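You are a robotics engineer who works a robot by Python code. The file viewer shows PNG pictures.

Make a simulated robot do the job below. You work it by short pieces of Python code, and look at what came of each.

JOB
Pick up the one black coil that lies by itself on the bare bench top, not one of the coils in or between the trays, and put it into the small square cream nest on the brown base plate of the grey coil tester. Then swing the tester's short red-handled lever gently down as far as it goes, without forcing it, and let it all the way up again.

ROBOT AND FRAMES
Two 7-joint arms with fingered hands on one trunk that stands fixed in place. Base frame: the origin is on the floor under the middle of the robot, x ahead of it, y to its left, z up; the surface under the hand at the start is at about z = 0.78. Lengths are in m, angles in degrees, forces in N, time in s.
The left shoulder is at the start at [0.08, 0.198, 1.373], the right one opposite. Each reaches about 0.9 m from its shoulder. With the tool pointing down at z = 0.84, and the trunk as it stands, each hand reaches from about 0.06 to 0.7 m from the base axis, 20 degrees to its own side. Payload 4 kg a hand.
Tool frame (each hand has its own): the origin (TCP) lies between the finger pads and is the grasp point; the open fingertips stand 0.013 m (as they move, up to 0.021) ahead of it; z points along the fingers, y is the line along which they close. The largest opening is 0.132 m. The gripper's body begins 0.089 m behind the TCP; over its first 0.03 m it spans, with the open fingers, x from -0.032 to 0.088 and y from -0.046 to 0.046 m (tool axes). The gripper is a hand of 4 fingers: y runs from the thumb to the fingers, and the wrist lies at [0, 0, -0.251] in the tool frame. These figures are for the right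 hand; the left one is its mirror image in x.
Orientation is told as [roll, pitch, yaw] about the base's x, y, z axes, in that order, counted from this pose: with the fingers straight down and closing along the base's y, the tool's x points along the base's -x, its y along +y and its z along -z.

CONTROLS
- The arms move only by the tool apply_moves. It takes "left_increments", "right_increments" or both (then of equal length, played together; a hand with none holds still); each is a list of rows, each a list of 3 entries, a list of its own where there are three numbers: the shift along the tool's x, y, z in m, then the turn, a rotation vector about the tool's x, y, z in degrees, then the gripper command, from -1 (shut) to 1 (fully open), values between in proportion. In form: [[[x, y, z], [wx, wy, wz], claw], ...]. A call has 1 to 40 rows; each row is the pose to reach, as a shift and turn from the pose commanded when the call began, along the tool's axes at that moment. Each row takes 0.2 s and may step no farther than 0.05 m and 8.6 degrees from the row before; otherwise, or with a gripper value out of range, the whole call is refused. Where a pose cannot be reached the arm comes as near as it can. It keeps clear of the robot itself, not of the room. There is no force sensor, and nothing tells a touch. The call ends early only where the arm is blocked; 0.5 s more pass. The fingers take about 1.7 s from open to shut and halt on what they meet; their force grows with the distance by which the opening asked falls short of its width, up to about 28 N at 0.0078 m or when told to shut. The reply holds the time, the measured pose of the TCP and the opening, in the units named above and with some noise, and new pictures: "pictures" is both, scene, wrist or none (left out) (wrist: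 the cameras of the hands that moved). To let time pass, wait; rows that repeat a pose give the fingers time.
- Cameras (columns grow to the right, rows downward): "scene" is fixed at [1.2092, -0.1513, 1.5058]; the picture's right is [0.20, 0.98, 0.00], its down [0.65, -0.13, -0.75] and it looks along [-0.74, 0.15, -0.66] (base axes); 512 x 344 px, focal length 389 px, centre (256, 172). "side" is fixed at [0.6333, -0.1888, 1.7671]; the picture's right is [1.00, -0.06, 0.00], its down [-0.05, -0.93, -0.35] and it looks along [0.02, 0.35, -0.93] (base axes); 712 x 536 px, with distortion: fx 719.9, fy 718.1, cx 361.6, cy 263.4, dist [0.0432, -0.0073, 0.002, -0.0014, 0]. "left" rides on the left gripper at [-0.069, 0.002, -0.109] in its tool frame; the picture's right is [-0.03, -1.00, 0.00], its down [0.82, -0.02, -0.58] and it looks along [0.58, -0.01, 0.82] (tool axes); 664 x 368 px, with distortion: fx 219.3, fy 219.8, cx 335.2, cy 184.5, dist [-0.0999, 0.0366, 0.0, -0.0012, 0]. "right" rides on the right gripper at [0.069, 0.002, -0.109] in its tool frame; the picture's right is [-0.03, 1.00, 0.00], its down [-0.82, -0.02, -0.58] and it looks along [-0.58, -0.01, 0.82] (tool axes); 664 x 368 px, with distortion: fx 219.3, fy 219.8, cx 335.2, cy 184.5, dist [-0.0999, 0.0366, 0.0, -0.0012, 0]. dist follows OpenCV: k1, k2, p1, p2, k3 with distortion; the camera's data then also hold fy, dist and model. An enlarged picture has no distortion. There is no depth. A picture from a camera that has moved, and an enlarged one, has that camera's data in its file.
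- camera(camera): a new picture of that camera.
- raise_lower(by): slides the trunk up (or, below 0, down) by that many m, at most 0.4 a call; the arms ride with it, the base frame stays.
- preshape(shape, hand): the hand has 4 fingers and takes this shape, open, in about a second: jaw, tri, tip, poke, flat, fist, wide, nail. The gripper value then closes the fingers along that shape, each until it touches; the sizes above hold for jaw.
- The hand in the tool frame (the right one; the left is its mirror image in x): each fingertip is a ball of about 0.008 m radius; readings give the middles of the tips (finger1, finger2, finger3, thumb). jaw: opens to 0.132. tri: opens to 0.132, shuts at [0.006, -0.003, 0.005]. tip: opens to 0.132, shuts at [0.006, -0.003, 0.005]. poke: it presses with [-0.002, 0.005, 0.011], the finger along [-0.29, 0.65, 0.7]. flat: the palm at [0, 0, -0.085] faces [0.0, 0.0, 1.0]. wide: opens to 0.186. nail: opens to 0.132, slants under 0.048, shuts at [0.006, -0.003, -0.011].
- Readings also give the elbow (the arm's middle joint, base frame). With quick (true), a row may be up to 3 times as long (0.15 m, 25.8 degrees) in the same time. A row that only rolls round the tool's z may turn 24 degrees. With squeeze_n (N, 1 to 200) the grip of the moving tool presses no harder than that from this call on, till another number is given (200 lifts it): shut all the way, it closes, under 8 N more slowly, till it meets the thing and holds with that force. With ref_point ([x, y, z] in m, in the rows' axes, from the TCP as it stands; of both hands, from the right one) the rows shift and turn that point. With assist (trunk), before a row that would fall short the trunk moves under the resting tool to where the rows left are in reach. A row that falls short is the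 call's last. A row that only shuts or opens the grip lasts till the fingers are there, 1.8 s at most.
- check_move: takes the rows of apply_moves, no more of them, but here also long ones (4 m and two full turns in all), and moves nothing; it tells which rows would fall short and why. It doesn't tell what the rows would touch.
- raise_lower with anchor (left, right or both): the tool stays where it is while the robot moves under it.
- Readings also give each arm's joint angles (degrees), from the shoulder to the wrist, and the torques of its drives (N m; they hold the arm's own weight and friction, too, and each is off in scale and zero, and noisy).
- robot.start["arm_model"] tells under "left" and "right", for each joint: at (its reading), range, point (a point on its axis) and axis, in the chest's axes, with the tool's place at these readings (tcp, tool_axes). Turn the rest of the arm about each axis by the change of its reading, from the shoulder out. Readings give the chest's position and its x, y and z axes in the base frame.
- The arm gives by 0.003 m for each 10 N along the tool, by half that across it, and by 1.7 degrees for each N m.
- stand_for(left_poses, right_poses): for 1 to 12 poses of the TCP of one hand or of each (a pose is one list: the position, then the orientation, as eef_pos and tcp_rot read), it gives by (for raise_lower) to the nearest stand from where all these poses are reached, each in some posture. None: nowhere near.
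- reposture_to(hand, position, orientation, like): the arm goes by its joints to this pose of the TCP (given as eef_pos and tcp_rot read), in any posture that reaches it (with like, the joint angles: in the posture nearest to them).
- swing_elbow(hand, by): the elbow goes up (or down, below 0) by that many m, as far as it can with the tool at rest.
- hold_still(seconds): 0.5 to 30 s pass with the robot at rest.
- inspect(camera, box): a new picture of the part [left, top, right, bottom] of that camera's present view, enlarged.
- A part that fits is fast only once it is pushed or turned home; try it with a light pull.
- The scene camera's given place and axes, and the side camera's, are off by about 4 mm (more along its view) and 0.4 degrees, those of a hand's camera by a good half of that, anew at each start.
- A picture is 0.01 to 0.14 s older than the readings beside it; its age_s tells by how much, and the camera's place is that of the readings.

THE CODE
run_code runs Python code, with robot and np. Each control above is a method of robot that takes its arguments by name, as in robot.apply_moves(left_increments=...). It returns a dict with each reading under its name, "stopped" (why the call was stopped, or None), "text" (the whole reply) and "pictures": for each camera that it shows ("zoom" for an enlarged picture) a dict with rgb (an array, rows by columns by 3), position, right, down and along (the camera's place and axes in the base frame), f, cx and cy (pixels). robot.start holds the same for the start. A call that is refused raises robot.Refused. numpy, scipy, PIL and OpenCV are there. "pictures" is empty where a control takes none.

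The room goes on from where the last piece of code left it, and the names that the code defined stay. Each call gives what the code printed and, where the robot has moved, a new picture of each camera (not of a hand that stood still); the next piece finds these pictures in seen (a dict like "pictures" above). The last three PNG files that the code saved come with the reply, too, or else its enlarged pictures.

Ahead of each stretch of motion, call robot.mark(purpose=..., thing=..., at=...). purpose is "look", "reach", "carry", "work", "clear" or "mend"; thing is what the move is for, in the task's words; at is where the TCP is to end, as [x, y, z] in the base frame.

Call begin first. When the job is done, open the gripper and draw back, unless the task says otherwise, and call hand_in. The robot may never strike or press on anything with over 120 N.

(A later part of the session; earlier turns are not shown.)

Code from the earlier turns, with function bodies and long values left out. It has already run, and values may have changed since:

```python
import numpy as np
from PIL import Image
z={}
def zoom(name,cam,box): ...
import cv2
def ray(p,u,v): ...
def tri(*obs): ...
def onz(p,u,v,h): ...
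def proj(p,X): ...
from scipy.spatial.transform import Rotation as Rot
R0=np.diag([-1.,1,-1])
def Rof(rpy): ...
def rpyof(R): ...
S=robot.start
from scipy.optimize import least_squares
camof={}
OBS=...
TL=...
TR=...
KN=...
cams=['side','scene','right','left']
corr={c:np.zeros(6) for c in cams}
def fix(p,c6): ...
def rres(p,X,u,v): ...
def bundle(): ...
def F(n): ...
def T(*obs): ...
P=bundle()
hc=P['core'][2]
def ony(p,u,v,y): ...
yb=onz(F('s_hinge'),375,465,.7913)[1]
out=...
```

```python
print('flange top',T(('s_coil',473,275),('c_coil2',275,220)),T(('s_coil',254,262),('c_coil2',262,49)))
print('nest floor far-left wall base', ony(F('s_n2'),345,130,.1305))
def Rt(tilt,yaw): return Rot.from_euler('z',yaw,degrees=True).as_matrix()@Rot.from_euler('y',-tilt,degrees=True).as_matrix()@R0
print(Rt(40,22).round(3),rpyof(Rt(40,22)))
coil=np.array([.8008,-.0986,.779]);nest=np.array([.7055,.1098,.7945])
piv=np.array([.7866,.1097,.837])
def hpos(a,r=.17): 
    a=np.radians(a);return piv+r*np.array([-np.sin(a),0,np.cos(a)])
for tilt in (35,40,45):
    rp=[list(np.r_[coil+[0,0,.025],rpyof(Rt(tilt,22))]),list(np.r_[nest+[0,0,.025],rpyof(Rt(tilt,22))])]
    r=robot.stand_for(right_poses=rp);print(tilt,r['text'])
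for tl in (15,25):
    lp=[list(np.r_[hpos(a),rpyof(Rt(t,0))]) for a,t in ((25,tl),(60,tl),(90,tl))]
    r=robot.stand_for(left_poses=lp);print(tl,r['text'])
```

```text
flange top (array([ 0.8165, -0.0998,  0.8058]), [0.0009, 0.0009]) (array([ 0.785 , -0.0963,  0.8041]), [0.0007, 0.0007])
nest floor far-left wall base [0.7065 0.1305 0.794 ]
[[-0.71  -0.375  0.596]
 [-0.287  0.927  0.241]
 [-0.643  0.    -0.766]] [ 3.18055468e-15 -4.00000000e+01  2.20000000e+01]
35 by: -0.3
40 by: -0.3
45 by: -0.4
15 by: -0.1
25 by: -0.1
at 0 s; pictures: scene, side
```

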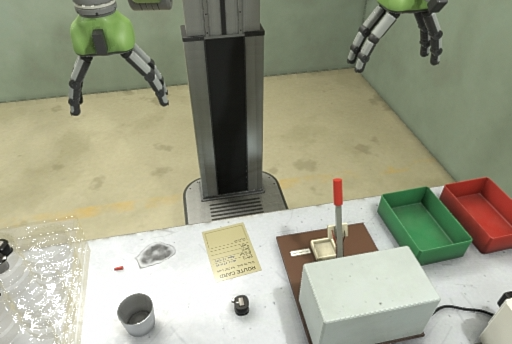

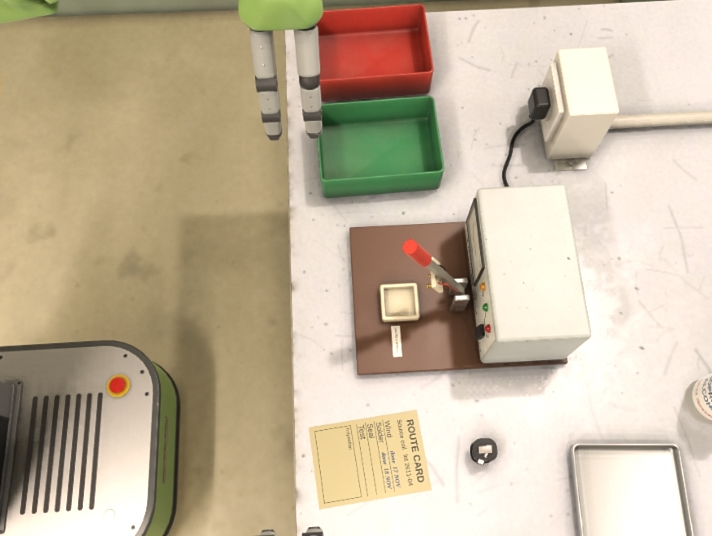

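```python
AM=S['arm_model']
CH=np.array(S['chest position']);CA=np.array(S['chest axes']).T
def fk(h,q,dz=0,pts=False):
    m=AM[h];M=np.eye(3);t=np.zeros(3);J=[]
    for i in range(7):
        p=np.array(m['point'][i]);a=np.array(m['axis'][i]);a=a/np.linalg.norm(a)
        J.append(M@p+t)
        Ri=Rot.from_rotvec(a*np.radians(q[i]-m['at'][i])).as_matrix()
        t=t+M@(p-Ri@p);M=M@Ri
    pos=CA@(M@np.array(m['tcp'])+t)+CH+[0,0,dz];R=CA@M@np.array(m['tool_axes']).T
    if pts: return pos,R,np.array(J)@CA.T+CH+[0,0,dz]
    return pos,R
print(fk('right',AM['right']['at']))
def ik(h,pos,R,dz,q0=None,w=2e-5):
    m=AM[h];rg=np.array(m['range']);q0=np.array(m['at'] if q0 is None else q0,float)
    def f(q):
        p,Rr=fk(h,q,dz);return np.r_[p-pos,.2*Rot.from_matrix(Rr@R.T).as_rotvec(),w*(q-q0)]
    s=least_squares(f,np.clip(q0,rg[:,0]+1.1,rg[:,1]-1.1),bounds=(rg[:,0]+1,rg[:,1]-1))
    return s.x,np.linalg.norm(s.fun[:6])
np.set_printoptions(suppress=True,linewidth=160)
for tilt in (30,35,40):
  for dz in (-.15,-.2,-.25,-.3):
    o=[]
    for p in (coil+[0,0,.025],nest+[0,0,.025]):
        q,e=ik('right',p,Rt(tilt,22),dz);o.append((q.round(0),round(e*1000,1)))
    print(tilt,dz,o)
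for dz in (-.2,-.3):
  for tl in (10,25):
    q=None
    for a in (25,60,90):
        q,e=ik('left',hpos(a),Rt(tl,0),dz,q);print('L',dz,tl,a,q.round(0),round(e*1000,1))
```

```text
(array([ 0.57302608, -0.26537894,  1.1595491 ]), array([[-1.00001728e+00,  9.96800000e-05,  2.20000000e-03],
       [ 1.00540000e-04,  1.00000001e+00,  0.00000000e+00],
       [-2.19999000e-03, -3.20000000e-07, -1.00001729e+00]]))
30 -0.15 [(array([ -7.,  60., -12.,  44., 163.,  74.,  54.]), np.float64(16.4)), (array([-27.,  35.,  33.,  25., 156.,  75.,  75.]), np.float64(0.0))]
30 -0.2 [(array([ -5.,  61., -11.,  50., 163.,  84.,  49.]), np.float64(5.5)), (array([-27.,  34.,  39.,  27., 153.,  83.,  71.]), np.float64(0.0))]
30 -0.25 [(array([ -5.,  52.,  16.,  35., 163.,  88.,  47.]), np.float64(0.1)), (array([-27.,  35.,  43.,  28., 150.,  91.,  68.]), np.float64(0.0))]
30 -0.3 [(array([ -5.,  51.,  31.,  21., 162.,  90.,  46.]), np.float64(0.0)), (array([-27.,  38.,  45.,  28., 147.,  98.,  65.]), np.float64(0.0))]
35 -0.15 [(array([ -7.,  55., -12.,  52., 163.,  73.,  56.]), np.float64(21.3)), (array([-27.,  28.,  38.,  28., 157.,  70.,  77.]), np.float64(0.0))]
35 -0.2 [(array([ -6.,  56., -12.,  59., 163.,  83.,  50.]), np.float64(11.4)), (array([-27.,  27.,  44.,  30., 155.,  78.,  73.]), np.float64(0.0))]
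35 -0.25 [(array([ -5.,  57.,  -9.,  61., 163.,  90.,  46.]), np.float64(1.9)), (array([-27.,  28.,  47.,  32., 152.,  86.,  70.]), np.float64(0.0))]
35 -0.3 [(array([ -4.,  46.,  26.,  38., 163.,  92.,  46.]), np.float64(0.1)), (array([-27.,  31.,  50.,  32., 149.,  94.,  67.]), np.float64(0.0))]
40 -0.15 [(array([ -7.,  50., -12.,  59., 163.,  70.,  58.]), np.float64(27.5)), (array([-27.,  22.,  41.,  31., 158.,  64.,  79.]), np.float64(0.0))]
40 -0.2 [(array([ -6.,  52., -12.,  65., 163.,  80.,  53.]), np.float64(18.6)), (array([-27.,  21.,  47.,  34., 156.,  73.,  76.]), np.float64(0.0))]
40 -0.25 [(array([ -5.,  54., -11.,  69., 163.,  88.,  49.]), np.float64(9.6)), (array([-27.,  22.,  51.,  35., 153.,  81.,  72.]), np.float64(0.0))]
40 -0.3 [(array([ -4.,  54.,  -5.,  69., 163.,  95.,  45.]), np.float64(1.0)), (array([-27.,  25.,  53.,  36., 151.,  88.,  69.]), np.float64(0.0))]
L -0.2 10 25 [  -8.   59.   38.   18.  130.  133. -131.] 0.0
L -0.2 10 60 [ -10.   25.   63.   31.  124.  141. -136.] 0.0
L -0.2 10 90 [ -10.   13.   60.   42.  130.  132. -129.] 0.0
L -0.2 25 25 [  -9.   35.   60.   28.  134.  121. -124.] 0.0
L -0.2 25 60 [ -11.    6.   72.   46.  132.  124. -124.] 0.0
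L -0.2 25 90 [ -12.   -5.   67.   55.  138.  113. -117.] 0.0
L -0.3 10 25 [  -8.   78.   27.   15.  122.  143. -138.] 0.0
L -0.3 10 60 [ -10.   38.   70.   17.  113.  153. -146.] 0.0
L -0.3 10 90 [ -10.   20.   71.   32.  118.  148. -141.] 0.0
L -0.3 25 25 [  -9.   51.   56.   23.  127.  133. -132.] 0.0
L -0.3 25 60 [ -11.   18.   77.   38.  121.  140. -136.] 0.0
L -0.3 25 90 [ -12.    3.   74.   52.  127.  132. -129.] 0.0
at 0 s; pictures: none, as the robot has not moved
```

```python
for dz in (-.27,-.3):
 for tilt in (28,32,36):
  for yaw in (18,24,30):
    o=[]
    for p in (coil+[0,0,.025],coil+[0,0,.025]-.06*Rt(tilt,yaw)[:,2],nest+[0,0,.025]):
        q,e=ik('right',p,Rt(tilt,yaw),dz);o.append((q.round(0),round(float(e)*1000,1)))
    print(dz,tilt,yaw,*o)
sp=S['pictures']
print('cup',tri((fix(sp['scene'],corr['scene']),135,307),(fix(sp['right'],corr['right']),322,177)))
print('bin corner',tri((fix(sp['scene'],corr['scene']),382,194),(fix(sp['side'],corr['side']),322,180)))
print('box top corner',tri((fix(sp['scene'],corr['scene']),303,263),(fix(sp['side'],corr['side']),497,343)))
```

```text
-0.27 28 18 (array([ -6.,  53.,  27.,  21., 161.,  87.,  52.]), 0.0) (array([ -5.,  44.,  42.,  25., 155., 100.,  47.]), 0.0) (array([-28.,  40.,  41.,  27., 146.,  96.,  70.]), 0.0)
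-0.27 28 24 (array([ -5.,  55.,  21.,  25., 163.,  89.,  44.]), 0.1) (array([ -4.,  46.,  41.,  23., 158., 100.,  40.]), 0.0) (array([-27.,  39.,  42.,  27., 150.,  96.,  64.]), 0.0)
-0.27 28 30 (array([ -4.,  66.,  -6.,  46., 163.,  96.,  35.]), 0.6) (array([ -2.,  48.,  38.,  22., 162., 101.,  33.]), 0.0) (array([-25.,  39.,  42.,  26., 153.,  95.,  57.]), 0.0)
-0.27 32 18 (array([ -5.,  46.,  34.,  23., 163.,  84.,  53.]), 0.0) (array([ -5.,  36.,  48.,  28., 158.,  97.,  48.]), 0.0) (array([-28.,  34.,  45.,  30., 147.,  93.,  72.]), 0.0)
-0.27 32 24 (array([ -4.,  52.,  12.,  43., 163.,  92.,  43.]), 0.1) (array([ -3.,  38.,  47.,  26., 161.,  97.,  41.]), 0.0) (array([-27.,  33.,  46.,  29., 151.,  92.,  65.]), 0.0)
-0.27 32 30 (array([ -4.,  63., -11.,  57., 163.,  97.,  36.]), 5.8) (array([ -2.,  42.,  37.,  34., 163., 102.,  32.]), 0.0) (array([-25.,  33.,  47.,  29., 155.,  92.,  58.]), 0.0)
-0.27 36 18 (array([ -5.,  42.,  28.,  38., 163.,  86.,  52.]), 0.1) (array([ -4.,  30.,  52.,  31., 160.,  93.,  49.]), 0.0) (array([-28.,  29.,  49.,  33., 148.,  89.,  74.]), 0.0)
-0.27 36 24 (array([ -4.,  58., -10.,  64., 163.,  94.,  43.]), 3.0) (array([ -2.,  33.,  45.,  37., 163.,  97.,  41.]), 0.0) (array([-27.,  28.,  50.,  32., 153.,  88.,  67.]), 0.0)
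-0.27 36 30 (array([ -4.,  60., -12.,  64., 163.,  96.,  37.]), 12.6) (array([ -1.,  43.,  20.,  57., 163., 106.,  31.]), 0.1) (array([-25.,  28.,  50.,  32., 157.,  88.,  59.]), 0.0)
-0.3 28 18 (array([ -6.,  54.,  29.,  21., 159.,  91.,  51.]), 0.0) (array([ -5.,  47.,  42.,  24., 153., 104.,  46.]), 0.0) (array([-28.,  42.,  42.,  27., 144., 100.,  68.]), 0.0)
-0.3 28 24 (array([ -5.,  56.,  27.,  20., 162.,  91.,  44.]), 0.0) (array([ -4.,  48.,  41.,  23., 157., 104.,  39.]), 0.0) (array([-27.,  41.,  43.,  27., 148., 100.,  62.]), 0.0)
-0.3 28 30 (array([ -4.,  60.,  15.,  31., 163.,  96.,  35.]), 0.1) (array([ -2.,  51.,  39.,  22., 160., 104.,  32.]), 0.0) (array([-25.,  41.,  43.,  26., 152., 100.,  55.]), 0.0)
-0.3 32 18 (array([ -5.,  47.,  35.,  23., 161.,  88.,  52.]), 0.0) (array([ -5.,  39.,  49.,  28., 156., 101.,  47.]), 0.0) (array([-28.,  36.,  47.,  30., 145.,  97.,  70.]), 0.0)
-0.3 32 24 (array([ -4.,  50.,  27.,  31., 163.,  92.,  43.]), 0.0) (array([ -3.,  41.,  47.,  26., 160., 101.,  40.]), 0.0) (array([-27.,  35.,  47.,  29., 149.,  96.,  63.]), 0.0)
-0.3 32 30 (array([ -3.,  63.,  -5.,  54., 163., 100.,  34.]), 0.6) (array([ -2.,  43.,  45.,  25., 163., 102.,  32.]), 0.0) (array([-25.,  35.,  48.,  29., 153.,  96.,  56.]), 0.0)
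-0.3 36 18 (array([ -5.,  41.,  39.,  27., 163.,  86.,  52.]), 0.0) (array([ -4.,  32.,  53.,  31., 158.,  98.,  48.]), 0.0) (array([-28.,  31.,  50.,  33., 146.,  93.,  72.]), 0.0)
-0.3 36 24 (array([ -4.,  50.,  11.,  52., 163.,  96.,  42.]), 0.2) (array([ -2.,  34.,  52.,  29., 163.,  98.,  41.]), 0.0) (array([-27.,  30.,  51.,  32., 151.,  92.,  65.]), 0.0)
-0.3 36 30 (array([ -3.,  62., -11.,  65., 163., 100.,  35.]), 7.1) (array([ -1.,  41.,  34.,  45., 163., 106.,  31.]), 0.1) (array([-25.,  30.,  51.,  32., 156.,  92.,  58.]), 0.0)
cup (array([ 0.7886, -0.3   ,  0.8353]), [0.001, 0.001])
bin corner (array([0.6047, 0.2859, 0.8418]), [0.0001, 0.0001])
box top corner (array([0.8112, 0.016 , 0.9159]), [0.0007, 0.0007])
at 0 s; pictures: none, as the robot has not moved
```

```python
TILT,YAW=30,20
RG=Rt(TILT,YAW)
def show(r,hands=('left','right')):
    print('t',r['t'],'stopped',r['stopped'],'chest',r.get('chest position'))
    for h in hands:
        print(h,r[h+'_eef_pos'],r[h+'_tcp_rot'],'gap',r[h+'_finger_gap'],r[h+'_shape']);print('  tips',r[h+'_fingertips']);print('  q',r[h+'_joint angles'],'tau',r[h+'_joint torques'])
robot.mark(purpose='reach',thing='the lone black coil',at=[.801,-.099,.805])
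r=robot.preshape(shape='tip',hand='right');show(r,['right'])
r=robot.raise_lower(by=-.3);show(r)
```

```text
t 0.9 stopped None chest [0.0037, 0.0004, 1.372]
right [0.5775, -0.2661, 1.1578] [0.1, 0.1, 0.0] gap 0.1319 tip
  tips [[0.0177, 0.0745, 0.0049], [-0.0178, 0.0738, 0.0048], [-0.018, -0.0732, 0.004], [0.0181, -0.0738, 0.0051]]
  q [7.9, 21.4, 85.4, 11.4, 105.6, 164.1, 7.7] tau [-0.6, 14.4, 11.56, 5.84, -0.01, -0.1, -0.15]
t 5.4 stopped None chest [0.0032, -0.0, 1.0786]
left [0.5894, 0.2366, 0.8918] [0.0, 0.0, 0.1] gap 0.1319 jaw
  tips [[-0.0186, 0.075, 0.0051], [0.018, 0.0738, 0.0045], [0.0178, -0.0736, 0.0046], [-0.0175, -0.0739, 0.0053]]
  q [4.4, 29.4, 84.3, 4.4, 106.0, 163.7, -168.3] tau [0.11, 21.14, 7.06, 6.69, 0.26, -0.38, -0.64]
right [0.5765, -0.2668, 0.8599] [0.1, 0.1, 0.0] gap 0.1319 tip
  tips [[0.0177, 0.0745, 0.0049], [-0.0178, 0.0738, 0.0048], [-0.018, -0.0732, 0.004], [0.0181, -0.0738, 0.0051]]
  q [7.9, 20.7, 83.8, 14.0, 104.6, 165.2, 6.7] tau [-0.34, 14.31, 11.6, 6.42, 0.1, -0.19, -0.12]
at 5 s; pictures: scene, right, left, side
```

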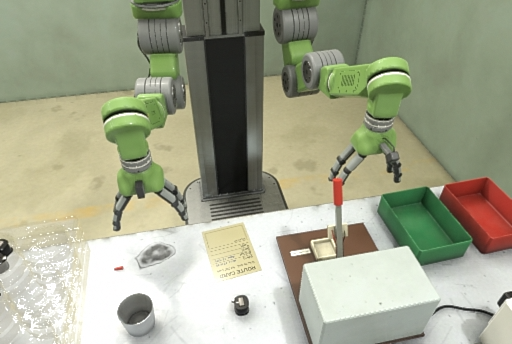

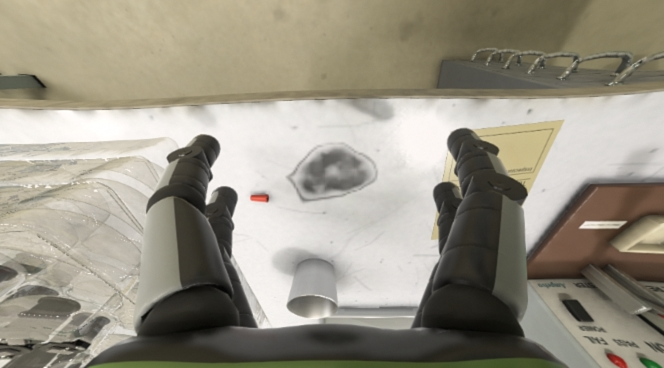

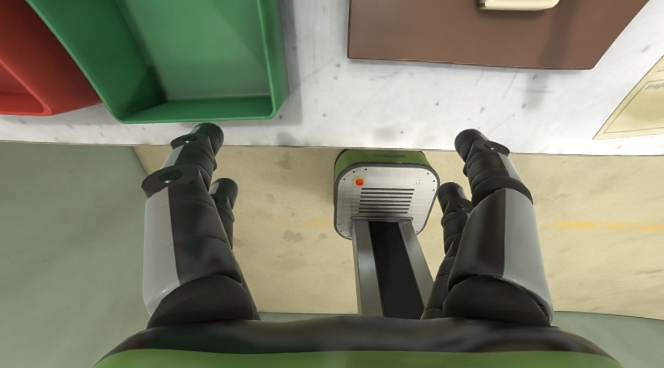

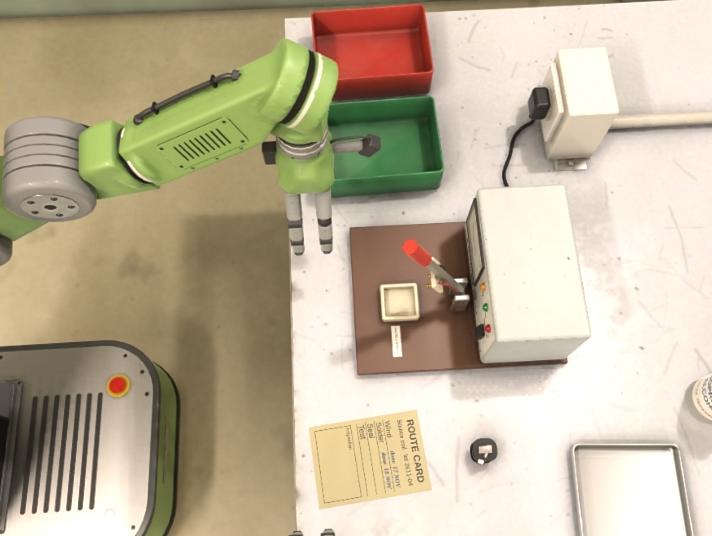

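```python
from scipy.spatial.transform import Slerp
from scipy.interpolate import CubicSpline
last=r
cmd={'right':[np.array([.5768,-.2666,.859]),Rof([.05,.05,0]),1.],'left':[np.array([.5896,.2365,.8917]),Rof([0,0,.05]),1.]}
def g_of(gap): return 2*gap/.132-1
def bez(ctrl,s):
    c=[np.array(p,float) for p in ctrl]
    while len(c)>1: c=[(1-s)*a+s*b for a,b in zip(c[:-1],c[1:])]
    return c[0]
def ease(n):
    t=np.arange(1,n+1)/n;return .5*t+.5*(3*t*t-2*t**3) if n>2 else t
def path(h,ctrl,R=None,g=None,n=8,start=None):
    p0,Ra,g0=start or cmd[h];R=Ra if R is None else R;g=g0 if g is None else g
    sl=Slerp([0,1],Rot.from_matrix([Ra,R]))
    return [(bez([p0]+list(ctrl),s),sl(min(s,1)).as_matrix(),g0+(g-g0)*s) for s in ease(n)]
def rows(h,poses):
    p0,Ra,_=cmd[h]
    return [[[float(x) for x in Ra.T@(p-p0)],[float(x) for x in Rot.from_matrix(Ra.T@R).as_rotvec(degrees=True)],float(np.clip(g,-1,1))] for p,R,g in poses]
def chk(**hs): print(robot.check_move(**{h+'_increments':rows(h,p) for h,p in hs.items()})['text'])
def go(right=None,left=None,**kw):
    global last
    hs={h:p for h,p in (('right',right),('left',left)) if p}
    last=robot.apply_moves(**{h+'_increments':rows(h,p) for h,p in hs.items()},**kw)
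    for h,p in hs.items():
        cmd[h]=list(p[-1]);print(h,'err mm',((np.array(last[h+'_eef_pos'])-p[-1][0])*1000).round(1),'deg',Rot.from_matrix(Rof(last[h+'_tcp_rot'])@p[-1][1].T).as_rotvec(degrees=True).round(2))
    show(last,list(hs));return last
def tips(h,r=None):
    r=r or last;return np.array(r[h+'_eef_pos'])+np.array(r[h+'_fingertips'])@Rof(r[h+'_tcp_rot']).T
pin_t=np.array([.009,-.002,.005])
Gp=coil+[0,0,.022]-RG@pin_t
pre=Gp-.06*RG[:,2]
pp=path('right',[[.66,-.17,.90],pre],RG,g_of(.058),n=10)
chk(right=pp);print(pre)
```

```text
every row is in reach
right fingertips at the last pose, as now bent (base frame): [[0.738, -0.039, 0.848], [0.768, -0.029, 0.866], [0.818, -0.168, 0.866], [0.789, -0.179, 0.848]]
[ 0.77690013 -0.10517049  0.86179165]
at 5 s; pictures: scene, side
```

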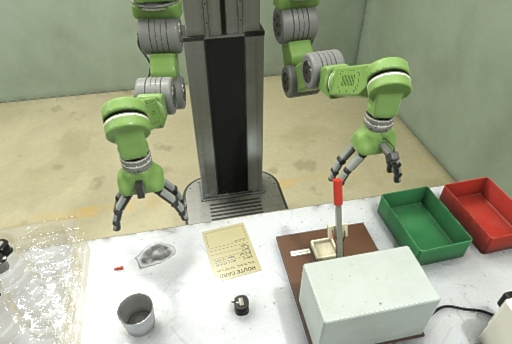

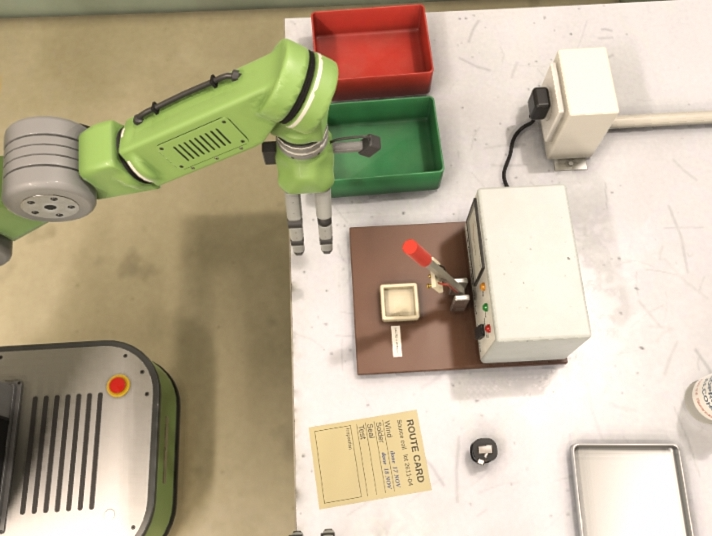

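```python
r=go(right=pp,pictures='both')
print(tips('right').round(4))
```

```text
right err mm [-0.8 -2.   1.7] deg [-0.03  0.09 -0.1 ]
t 8.0 stopped None chest [0.004, 0.0008, 1.0807]
right [0.7761, -0.1072, 0.8635] [0.0, -29.9, 19.9] gap 0.0473 tip
  tips [[0.0189, 0.029, 0.0039], [-0.0182, 0.0293, 0.0044], [-0.0182, -0.0288, 0.0043], [0.0184, -0.0286, 0.0038]]
  q [-4.8, 45.3, 35.7, 36.8, 153.1, 107.5, 42.3] tau [-0.09, 18.38, 13.29, 6.77, 0.17, -0.54, -0.12]
[[ 0.7527 -0.0848  0.8507]
 [ 0.783  -0.0735  0.8688]
 [ 0.8028 -0.1282  0.8688]
 [ 0.7726 -0.1389  0.851 ]]
at 8 s; pictures: scene, right, side
```

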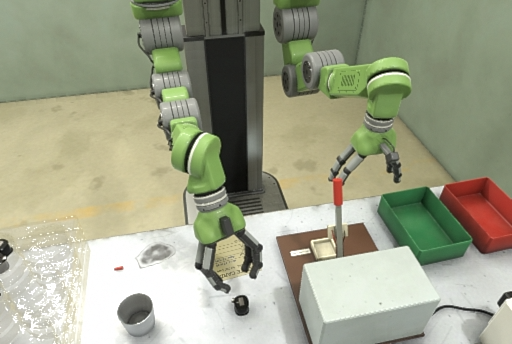

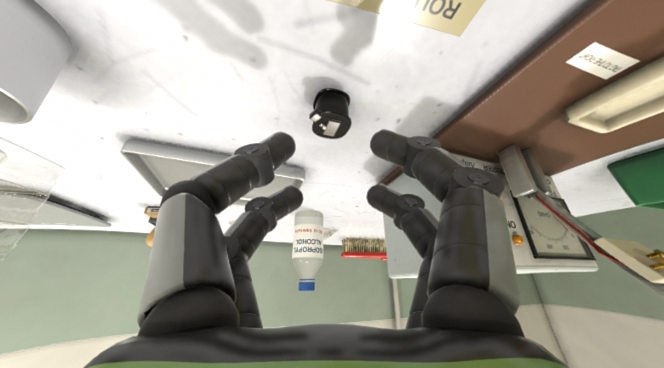

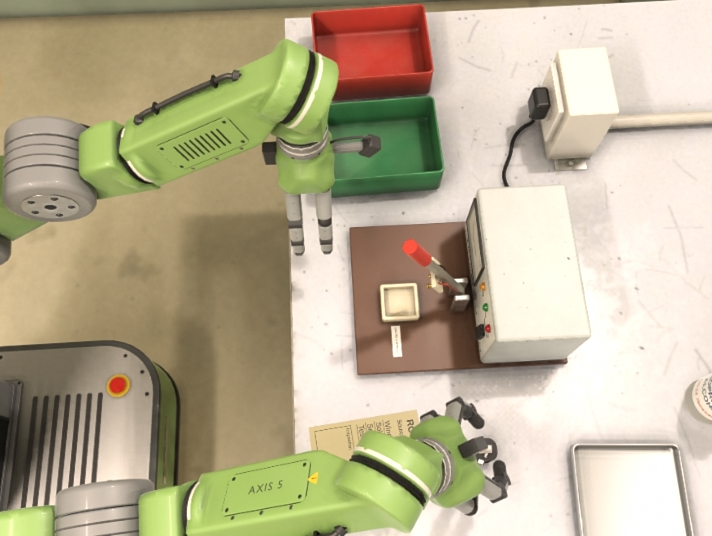

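```python
def Z(name,cam,box):
    r=robot.inspect(camera=cam,box=box);p=r['pictures']['zoom'];z[name]=p;camof[name]=cam
    Image.fromarray(p['rgb']).save(name+'.png');return r
def marks(name,pts,col=(255,0,0)):
    im=z[name]['rgb'].copy()
    for X in pts:
        u,v=proj(F(name),X);cv2.drawMarker(im,(int(round(u)),int(round(v))),col,cv2.MARKER_CROSS,9,1)
    Image.fromarray(im).save(name+'.png')
r=Z('r2_coil','right',[290,75,375,145]);print(r['text'])
Z('r2_f','right',[245,110,425,225])
Z('c2_f','scene',[190,245,280,320])
tp=tips('right')
marks('r2_coil',[P['core'],P['tag']]);marks('r2_f',list(tp));marks('c2_f',list(tp)+[P['core']])
print([proj(F('r2_coil'),X) for X in (P['core'],P['tag'])],[proj(F('r2_f'),X) for X in tp],[proj(F('c2_f'),X) for X in tp])
```

```text
5.09 times; it has an f, cx and cy of its own
[array([338.9, 277.3]), array([259.3, 220.2])] [array([492.7, 101.8]), array([473.4, 269.5]), array([190.6, 274.5]), array([161.8, 111.3])] [array([294.6, 102. ]), array([332.8, 131.5]), array([210.2, 195. ]), array([177.5, 161.7])]
at 8 s; pictures: r2_coil.png, r2_f.png, c2_f.png
```

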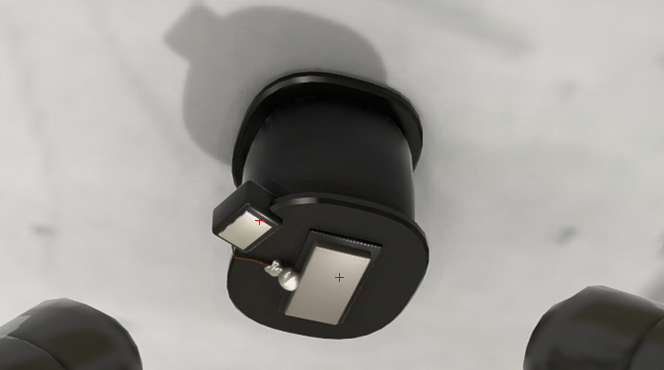

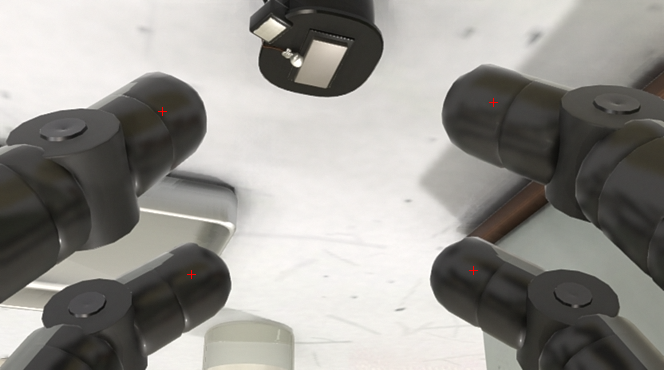

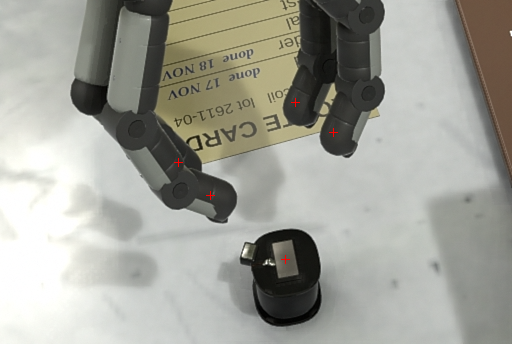

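```python
OBS['core'].append(('r2_coil',327,286));OBS['tag'].append(('r2_coil',245,229))
KN+= [(tp[0],'r2_f',486,108),(tp[1],'r2_f',468,274),(tp[2],'r2_f',194,280),(tp[3],'r2_f',164,116),(tp[1],'c2_f',337,136),(tp[2],'c2_f',217,195),(tp[0],'c2_f',300,105)]
P=bundle()
print('flange top',T(('s_coil',473,275),('c_coil2',275,220),('r2_coil',311,338)))
print('flange near edge top / bottom flange', [ (lambda o,d:(o+d*(P['core'][0]-.016-o[0])/d[0]).round(4))(*ray(F('r2_coil'),u,v)) for u,v in [(345,203),(347,196),(352,83),(353,74)]])
cmd['right'][0]=np.array(last['right_eef_pos'])
TILT,YAW=35,17;RG=Rt(TILT,YAW)
pin_t=np.array([.0185,0,.004])
cz=P['A'][2]
Gp=np.r_[P['core'][:2],cz+.0225]-RG@pin_t
print(Gp,cz)
pp=path('right',[Gp-.03*RG[:,2],Gp],RG,g_of(.064),n=7);chk(right=pp)
print(ik('right',Gp,RG,last['chest position'][2]-CH[2],last['right_joint angles']))
```

```text
side [-0.7 -1.7 -3.6] [-0.53  0.17  0.08]
scene [-1.1  1.2 -2.8] [ 0.22 -0.01  0.23]
right [ 1.7 -1.8 -1.5] [-0.06 -0.14 -0.03]
left [-1.   0.8 -0.1] [-0.07 -0.08  0.02]
A [ 0.5714 -0.0556  0.7806] [np.float64(0.4), np.float64(0.4), np.float64(0.1), np.float64(0.3)]
B [ 0.5818 -0.1598  0.7806] [np.float64(0.3), np.float64(0.4), np.float64(0.3), np.float64(0.2)]
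C [ 0.7291 -0.1443  0.7807] [np.float64(0.4), np.float64(0.3), np.float64(0.2)]
D [ 0.7184 -0.0401  0.7807] [np.float64(0.2), np.float64(0.2), np.float64(0.3), np.float64(0.2)]
l1 [0.6914 0.0755 0.7925] [np.float64(0.3), np.float64(0.5), np.float64(0.1), np.float64(0.3)]
l2 [0.6912 0.0314 0.7925] [np.float64(0.3), np.float64(0.2), np.float64(0.2)]
l3 [0.7033 0.0315 0.7925] [np.float64(0.1), np.float64(0.2), np.float64(0.1)]
l4 [0.7034 0.0756 0.7925] [np.float64(0.1), np.float64(0.2), np.float64(0.2)]
core [ 0.8003 -0.1001  0.8084] [np.float64(0.2), np.float64(0.2), np.float64(0.3), np.float64(0.3)]
tag [ 0.793  -0.115   0.8074] [np.float64(0.3), np.float64(0.3), np.float64(0.5), np.float64(0.4)]
ltop [0.7059 0.1085 1.0108] [np.float64(0.5), np.float64(0.4), np.float64(0.3)]
pin_r [0.7345 0.0925 0.9119] [np.float64(0.4), np.float64(0.5)]
pin_l [0.7384 0.1076 0.9061] [np.float64(0.4), np.float64(0.5)]
[np.float64(2.1), np.float64(2.7), np.float64(0.7), np.float64(0.6), np.float64(1.0), np.float64(0.5), np.float64(1.3), np.float64(1.3), np.float64(0.6), np.float64(0.7), np.float64(1.0), np.float64(0.6), np.float64(1.2), np.float64(1.5), np.float64(1.1)] 19.958866281900242
flange top (array([ 0.8158, -0.1004,  0.8072]), [0.0018, 0.0002, 0.002])
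flange near edge top / bottom flange [array([ 0.7843, -0.1028,  0.8066]), array([ 0.7843, -0.1025,  0.8052]), array([ 0.7843, -0.1014,  0.7823]), array([ 0.7843, -0.1012,  0.7804])]
[ 0.81264051 -0.09635325  0.81703673] 0.7806489577185138
every row is in reach
right fingertips at the last pose, as now bent (base frame): [[0.791, -0.065, 0.801], [0.819, -0.056, 0.821], [0.839, -0.121, 0.821], [0.811, -0.13, 0.801]]
(array([ -5.6043233 ,  48.94423672,  24.87937947,  35.03728723, 160.70194558,  88.69475819,  52.75159989]), np.float64(5.2180723406068806e-06))
at 8 s; pictures: scene, side
```

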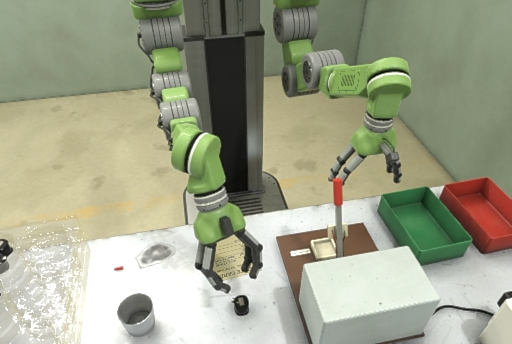

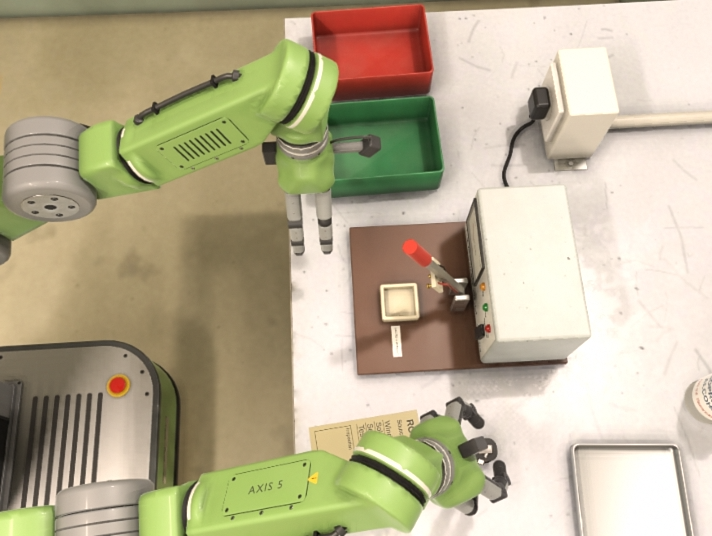

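```python
robot.mark(purpose='reach',thing='the lone black coil',at=[float(x) for x in Gp])
r=go(right=pp,pictures='both')
tp=tips('right');print(tp.round(4),'mid',((tp[0]+tp[3])/2).round(4))
Z('r3_f','right',[255,105,415,215]);Z('c3_f','scene',[205,270,275,330])
```

```text
right err mm [-1.2  4.4 -2.5] deg [ 0.14 -0.17  0.06]
t 10.6 stopped None chest [0.0041, 0.0009, 1.0807]
right [0.8114, -0.092, 0.8145] [0.1, -35.2, 17.0] gap 0.0633 tip
  tips [[0.0179, 0.0382, 0.0051], [-0.0177, 0.0391, 0.0054], [-0.0185, -0.0391, 0.0045], [0.0186, -0.04, 0.0049]]
  q [-6.0, 47.4, 25.5, 37.2, 160.1, 89.9, 52.7] tau [-0.29, 18.79, 13.36, 6.99, 0.13, -0.48, -0.15]
[[ 0.789  -0.0589  0.8001]
 [ 0.8167 -0.0495  0.8203]
 [ 0.8398 -0.1242  0.8214]
 [ 0.8113 -0.1339  0.7997]] mid [ 0.8002 -0.0964  0.7999]
at 11 s; pictures: scene, right, side, r3_f.png, c3_f.png
```

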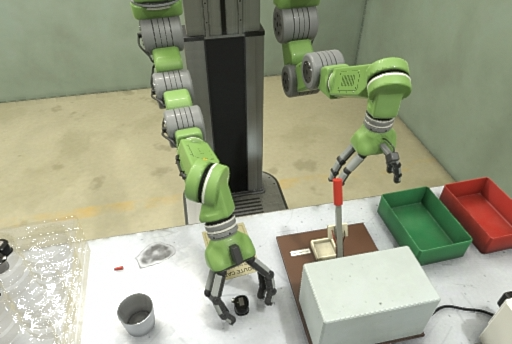

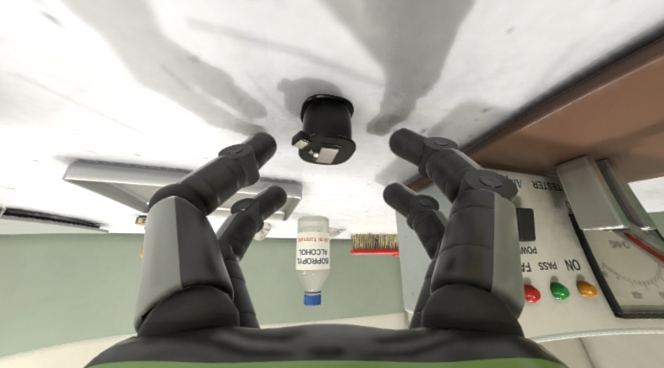

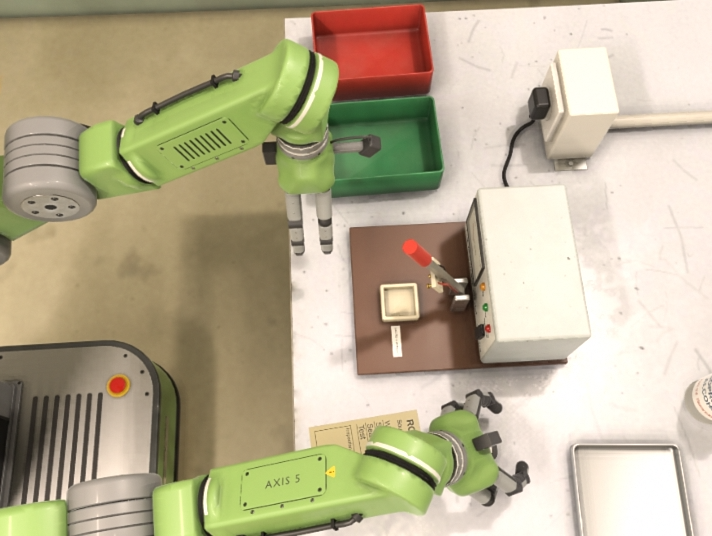

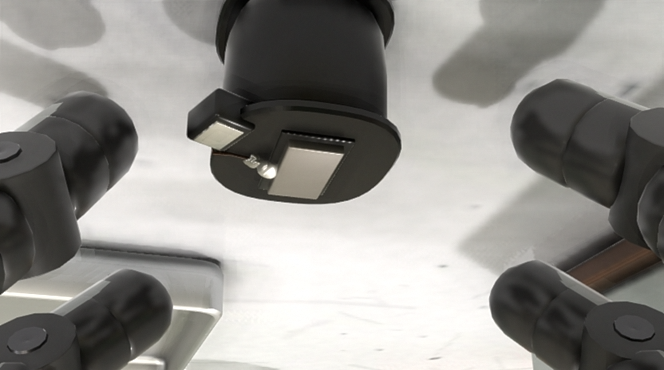

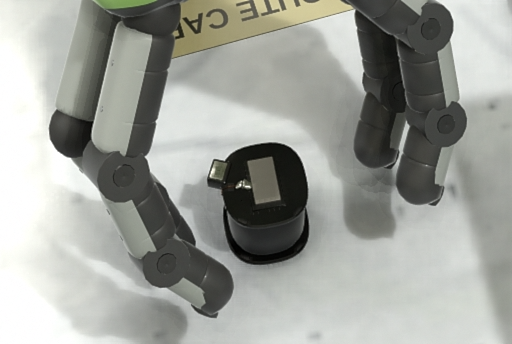

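```python
r=robot.camera(camera='right');print(r['text'])
print(proj(F('r3_f'),P['core']),proj(F('r3_f'),P['tag']),[proj(F('r3_f'),X) for X in tp])
print('core by hand cam',onz(F('r3_f'),306,173,P['core'][2]),'tag',onz(F('r3_f'),219,136,P['tag'][2]))
print([proj(F('c3_f'),X) for X in tp],proj(F('c3_f'),P['core']))
print(z['r3_f']['position'],last['pictures']['right']['position'],r['pictures']['right']['position'])
```

```text
taken
[301.5 174.2] [217.2 135.6] [array([553.5, 127.2]), array([530.9, 293.2]), array([138.7, 307. ]), array([ 94.5, 135. ])]
core by hand cam [ 0.7997 -0.0995  0.8084] tag [ 0.793  -0.1147  0.8074]
[array([373.3, 143. ]), array([417.8, 176.7]), array([211. , 279.6]), array([172.8, 240.5])] [263.7 180.2]
[ 0.6983 -0.1261  0.8644] [ 0.6983 -0.1261  0.8644] [ 0.6983 -0.1261  0.8644]
at 11 s; pictures: none, as the robot has not moved
```

```python
d=np.array([.8000,-.0998,.8029])-(np.array(last['right_eef_pos'])+Rof(last['right_tcp_rot'])@[.0185,-.0003,.0045])
print(d)
r=go(right=path('right',[cmd['right'][0]+d],None,g_of(.052),n=2),pictures='wrist')
tp=tips('right');print(tp.round(4),'mid',((tp[0]+tp[3])/2).round(4))
Z('r4_f','right',[255,100,415,210])
print(proj(F('r4_f'),P['core']),proj(F('r4_f'),P['tag']),[proj(F('r4_f'),X) for X in tp])
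```

```text
[ 0.00049033 -0.00385927  0.00274157]
right err mm [ 0.4  3.8 -3.7] deg [0.08 0.02 0.06]
t 11.5 stopped None chest [0.0042, 0.0008, 1.0807]
right [0.8135, -0.0964, 0.8161] [0.1, -35.0, 17.0] gap 0.0502 tip
  tips [[0.0175, 0.033, 0.0053], [-0.0173, 0.0323, 0.0049], [-0.0179, -0.0324, 0.0049], [0.0177, -0.0336, 0.0052]]
  q [-5.5, 47.6, 25.6, 37.1, 160.2, 90.2, 52.2] tau [-0.63, 19.07, 13.28, 6.75, 0.07, -0.53, -0.12]
[[ 0.793  -0.0681  0.8018]
 [ 0.8203 -0.0605  0.8221]
 [ 0.8397 -0.1223  0.8223]
 [ 0.8123 -0.1319  0.8016]] mid [ 0.8027 -0.1     0.8017]
[331.5 187.4] [251.1 148.9] [array([520.6, 154.6]), array([495.8, 315.4]), array([174.4, 324. ]), array([136.6, 162.7])]
at 11 s; pictures: scene, right, side, r4_f.png
```

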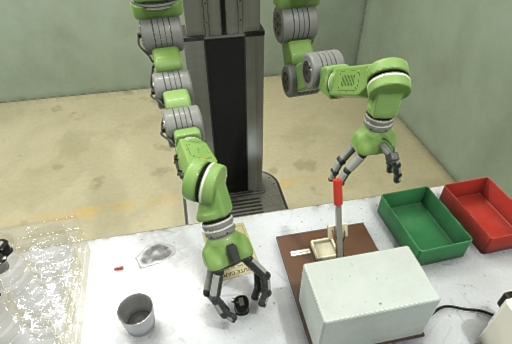

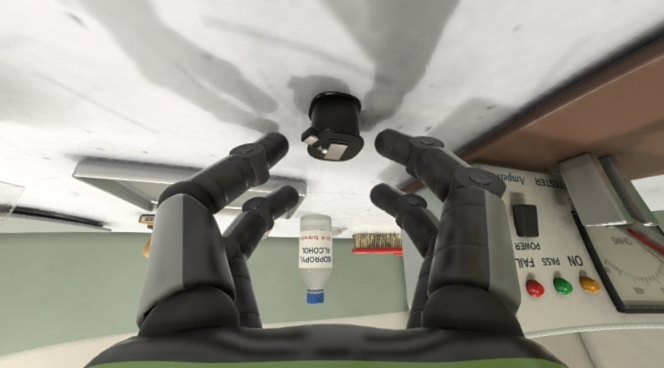

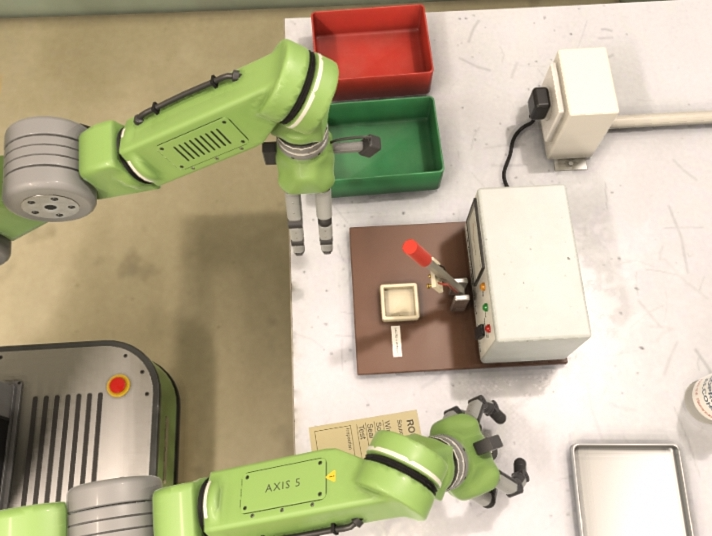

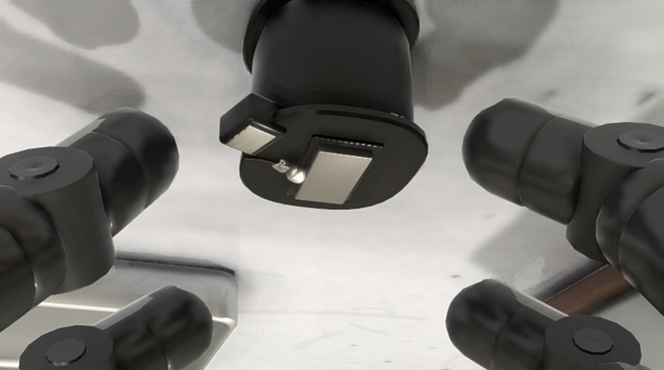

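```python
p1=cmd['right'][0]+[-.0018,-.0003,.0004]
r=go(right=[(p1,RG,g_of(.044)),(p1,RG,-1.)],squeeze_n=8,pictures='wrist')
tp=tips('right');print(tp.round(4),'mid',((tp[0]+tp[3])/2).round(4))
Z('r5_f','right',[255,100,415,210]);Z('c5_f','scene',[205,270,275,330])
print(proj(F('r5_f'),P['core']),proj(F('r5_f'),P['tag']),[proj(F('r5_f'),X) for X in tp])
```

```text
right err mm [-0.7  2.7 -1.9] deg [0.08 0.02 0.06]
t 13.0 stopped None chest [0.0042, 0.0009, 1.0807]
right [0.8106, -0.0978, 0.8183] [0.1, -35.0, 17.0] gap 0.0244 tip
  tips [[0.0177, 0.0233, 0.0055], [-0.018, 0.0146, 0.0052], [-0.0178, -0.013, 0.0055], [0.0175, -0.0227, 0.005]]
  q [-5.5, 47.0, 26.1, 37.5, 160.0, 90.7, 52.0] tau [-0.41, 19.07, 13.41, 7.15, 0.07, -0.52, -0.14]
[[ 0.7929 -0.0788  0.8037]
 [ 0.8233 -0.0787  0.8244]
 [ 0.8314 -0.105   0.824 ]
 [ 0.8063 -0.1228  0.8041]] mid [ 0.7996 -0.1008  0.8039]
[330.1 186.2] [251.6 148.6] [array([460.6, 155.9]), array([403.7, 321.3]), array([266.2, 322.3]), array([193.7, 164.5])]
at 13 s; pictures: scene, right, side, r5_f.png, c5_f.png
```

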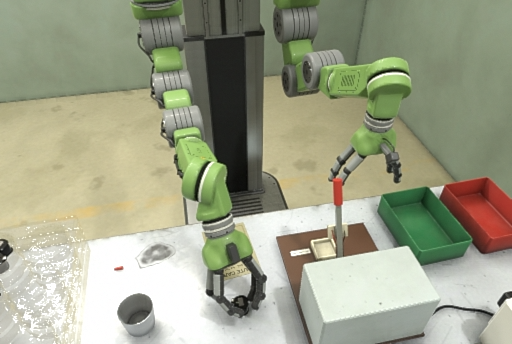

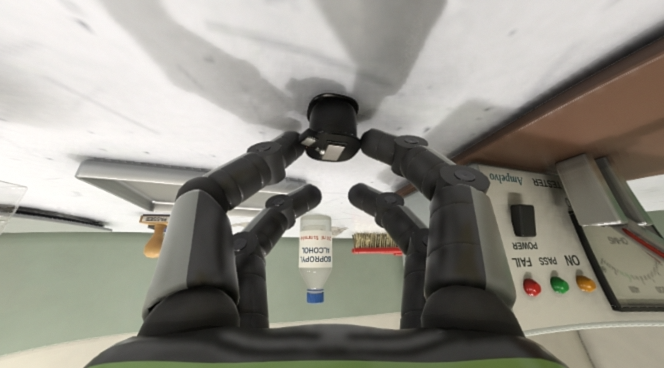

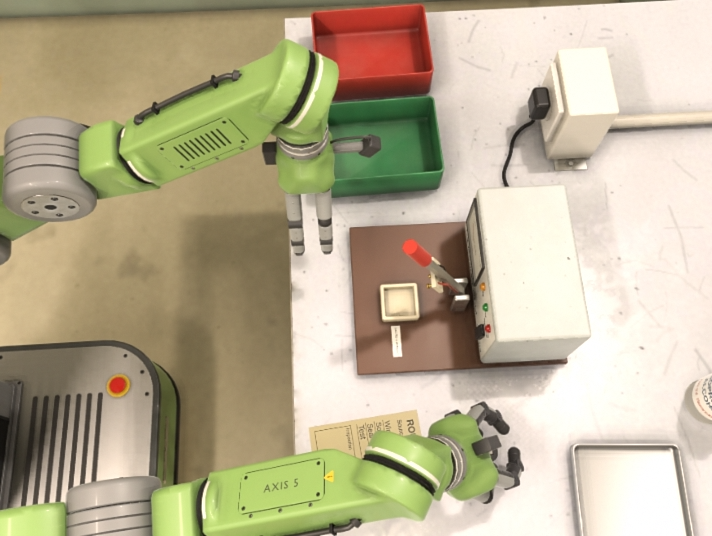

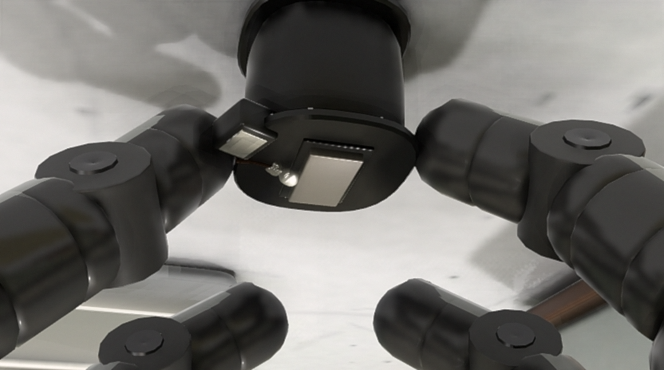

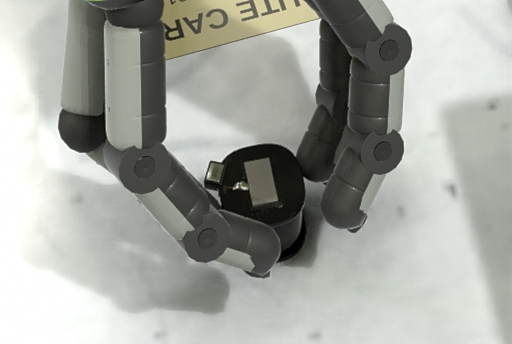

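```python
rim=[T(('s_n2',200,425),('c_n2',120,166),('l_nest',331,157))[0],T(('s_n2',527,408),('c_n2',155,261))[0],T(('s_n2',180,110),('l_nest',201,154))[0]]
hr=np.mean([x[2] for x in rim]);nc=np.mean([onz(F('s_n2'),u,v,hr) for u,v in [(180,110),(502,94),(527,408),(200,425)]],0)
print(rim,nc,'floor',ony(F('s_n2'),345,130,nc[1]+.0207))
off=np.array([-.0005,.003,-.0023])   # reading minus my commanded pose
TCPg=np.array([.8110,-.0976,.8183])  # reading at grasp
coilg=np.array([.7998,-.1008,cz])    # coil base centre at grasp
rel=TCPg-coilg
nestb=np.r_[nc[:2],.7955]
hover=nestb+[-.007,-.002,.021]+rel-off
p0=cmd['right'][0]
pp=path('right',[p0+[-.004,0,.065],[.685,-.09,.868],[.68,.08,.862],hover],n=14)
def seg(a,b,n=8): return np.linspace(a,b,n)
def handpts(mir=1,yt=.022):
    o=[]
    for sx in(-1,1):
        for sy in(-1,1):
            J=np.array([[sx*.018,sy*yt,.005],[sx*.018,sy*(yt+.019),-.012],[sx*.018,sy*(yt+.028),-.04],[sx*.018,sy*.032,-.09]])
            for a,b in zip(J[:-1],J[1:]): o+=[np.r_[p,.011] for p in seg(a,b,5)]
            o+=[np.r_[p,.012] for p in seg([sx*.023,sy*.034,-.1],[sx*.023,sy*.034,-.13],4)]
    o+=[np.r_[p,.045] for p in seg([0,0,-.125],[0,0,-.26],8)]
    o+=[np.r_[p,.016] for p in seg([mir*.04,0,-.13],[mir*.075,0,-.112],4)]
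    return np.array(o)
HP=handpts()
piv=np.array([.7862,.1085,.8375])
ob={'pins':np.array([np.r_[P['pin_r'],.004],np.r_[P['pin_l'],.004]]),
 'block':np.array([np.r_[piv+s*np.array([-.4226,0,.9063])+.005*np.array([-.9063,0,-.4226])+[0,y,0],.004] for s in np.linspace(.072,.098,5) for y in np.linspace(-.02,.02,7)]),
 'lever':np.array([np.r_[p,.008] for p in seg(piv,P['ltop'],25)]),
 'posts':np.array([[.781,y,zz,.005] for y in(.097,.12) for zz in np.linspace(.8,.84,5)]),
 'box':np.array([[.80,y,zz,.005] for y in np.linspace(.015,.2,20) for zz in np.linspace(.8,.915,12)])}
def clear(poses,HP=HP,o=off,ob=ob):
    res={}
    for k,O in ob.items():
        m=[]
        for p,R,g in poses:
            W=p+o+HP[:,:3]@R.T
            m.append((np.linalg.norm(W[:,None]-O[None,:,:3],axis=2)-HP[:,3:]-O[None,:,3]).min())
        res[k]=(round(float(min(m)),3),int(np.argmin(m)))
    return res
print(clear(pp));print(np.array([p+off-rel for p,_,_ in pp]).round(3));chk(right=pp)
```

```text
[array([0.6838, 0.0875, 0.8045]), array([0.7264, 0.0862, 0.8053]), array([0.6841, 0.1291, 0.8069])] [0.70535  0.108025 0.8056  ] floor [0.7065 0.1287 0.7959]
{'pins': (0.024, 13), 'block': (0.023, 13), 'lever': (0.023, 13), 'posts': (0.036, 13), 'box': (0.05, 3)}
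[[ 0.798 -0.101  0.791]
 [ 0.792 -0.1    0.802]
 [ 0.781 -0.097  0.811]
 [ 0.766 -0.09   0.819]
 [ 0.748 -0.079  0.824]
 [ 0.729 -0.062  0.827]
 [ 0.712 -0.039  0.827]
 [ 0.698 -0.012  0.826]
 [ 0.689  0.018  0.824]
 [ 0.685  0.046  0.822]
 [ 0.685  0.07   0.82 ]
 [ 0.689  0.088  0.819]
 [ 0.694  0.1    0.817]
 [ 0.698  0.106  0.816]]
every row is in reach
right fingertips at the last pose, as now bent (base frame): [[0.692, 0.127, 0.84], [0.723, 0.127, 0.861], [0.731, 0.101, 0.861], [0.705, 0.083, 0.84]]
at 13 s; pictures: scene, side
```

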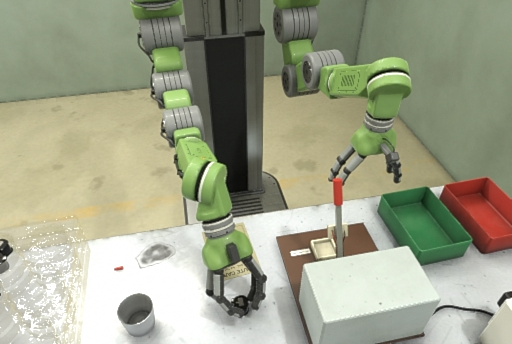

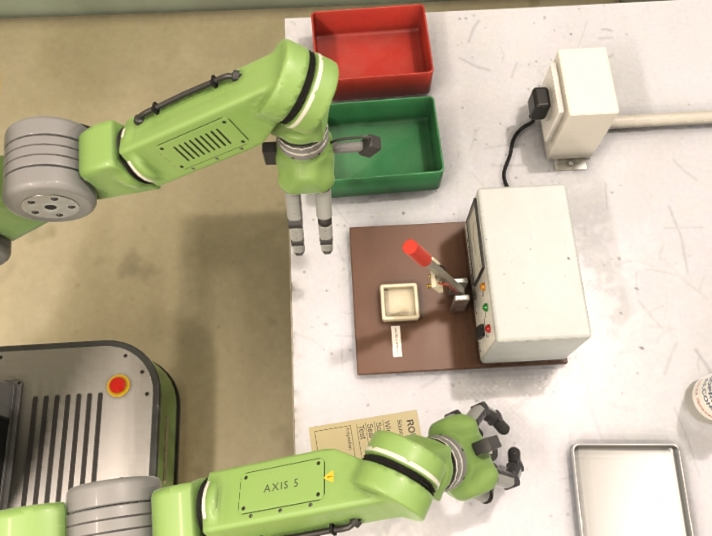

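```python
robot.mark(purpose='carry',thing='the black coil, to the cream nest',at=[float(x) for x in nestb+rel])
r=go(right=pp,pictures='both')
tp=tips('right');print(tp.round(4),'mid',((tp[0]+tp[3])/2).round(4))
Z('r6_f','right',[245,50,425,190]);Z('c6_f','scene',[290,205,370,275]);Z('s6_f','side',[355,245,465,335])
```

```text
right err mm [-0.9  2.6 -2.6] deg [0.08 0.02 0.06]
t 16.3 stopped None chest [0.0043, 0.0004, 1.0801]
right [0.7092, 0.1088, 0.8539] [0.1, -35.0, 17.0] gap 0.0 tip
  tips [[0.0183, 0.0059, 0.0045], [-0.0186, 0.006, 0.0059], [-0.0181, -0.0047, 0.0067], [0.0189, -0.0052, 0.0051]]
  q [-28.3, 37.9, 36.1, 46.9, 140.8, 104.2, 66.9] tau [-0.54, 18.3, 12.91, 6.46, -0.01, -0.7, -0.11]
[[0.6956 0.1108 0.8397]
 [0.7252 0.12   0.8597]
 [0.7284 0.1098 0.8588]
 [0.6987 0.1002 0.8389]] mid [0.6972 0.1055 0.8393]
at 16 s; pictures: scene, right, side, r6_f.png, c6_f.png, s6_f.png
```

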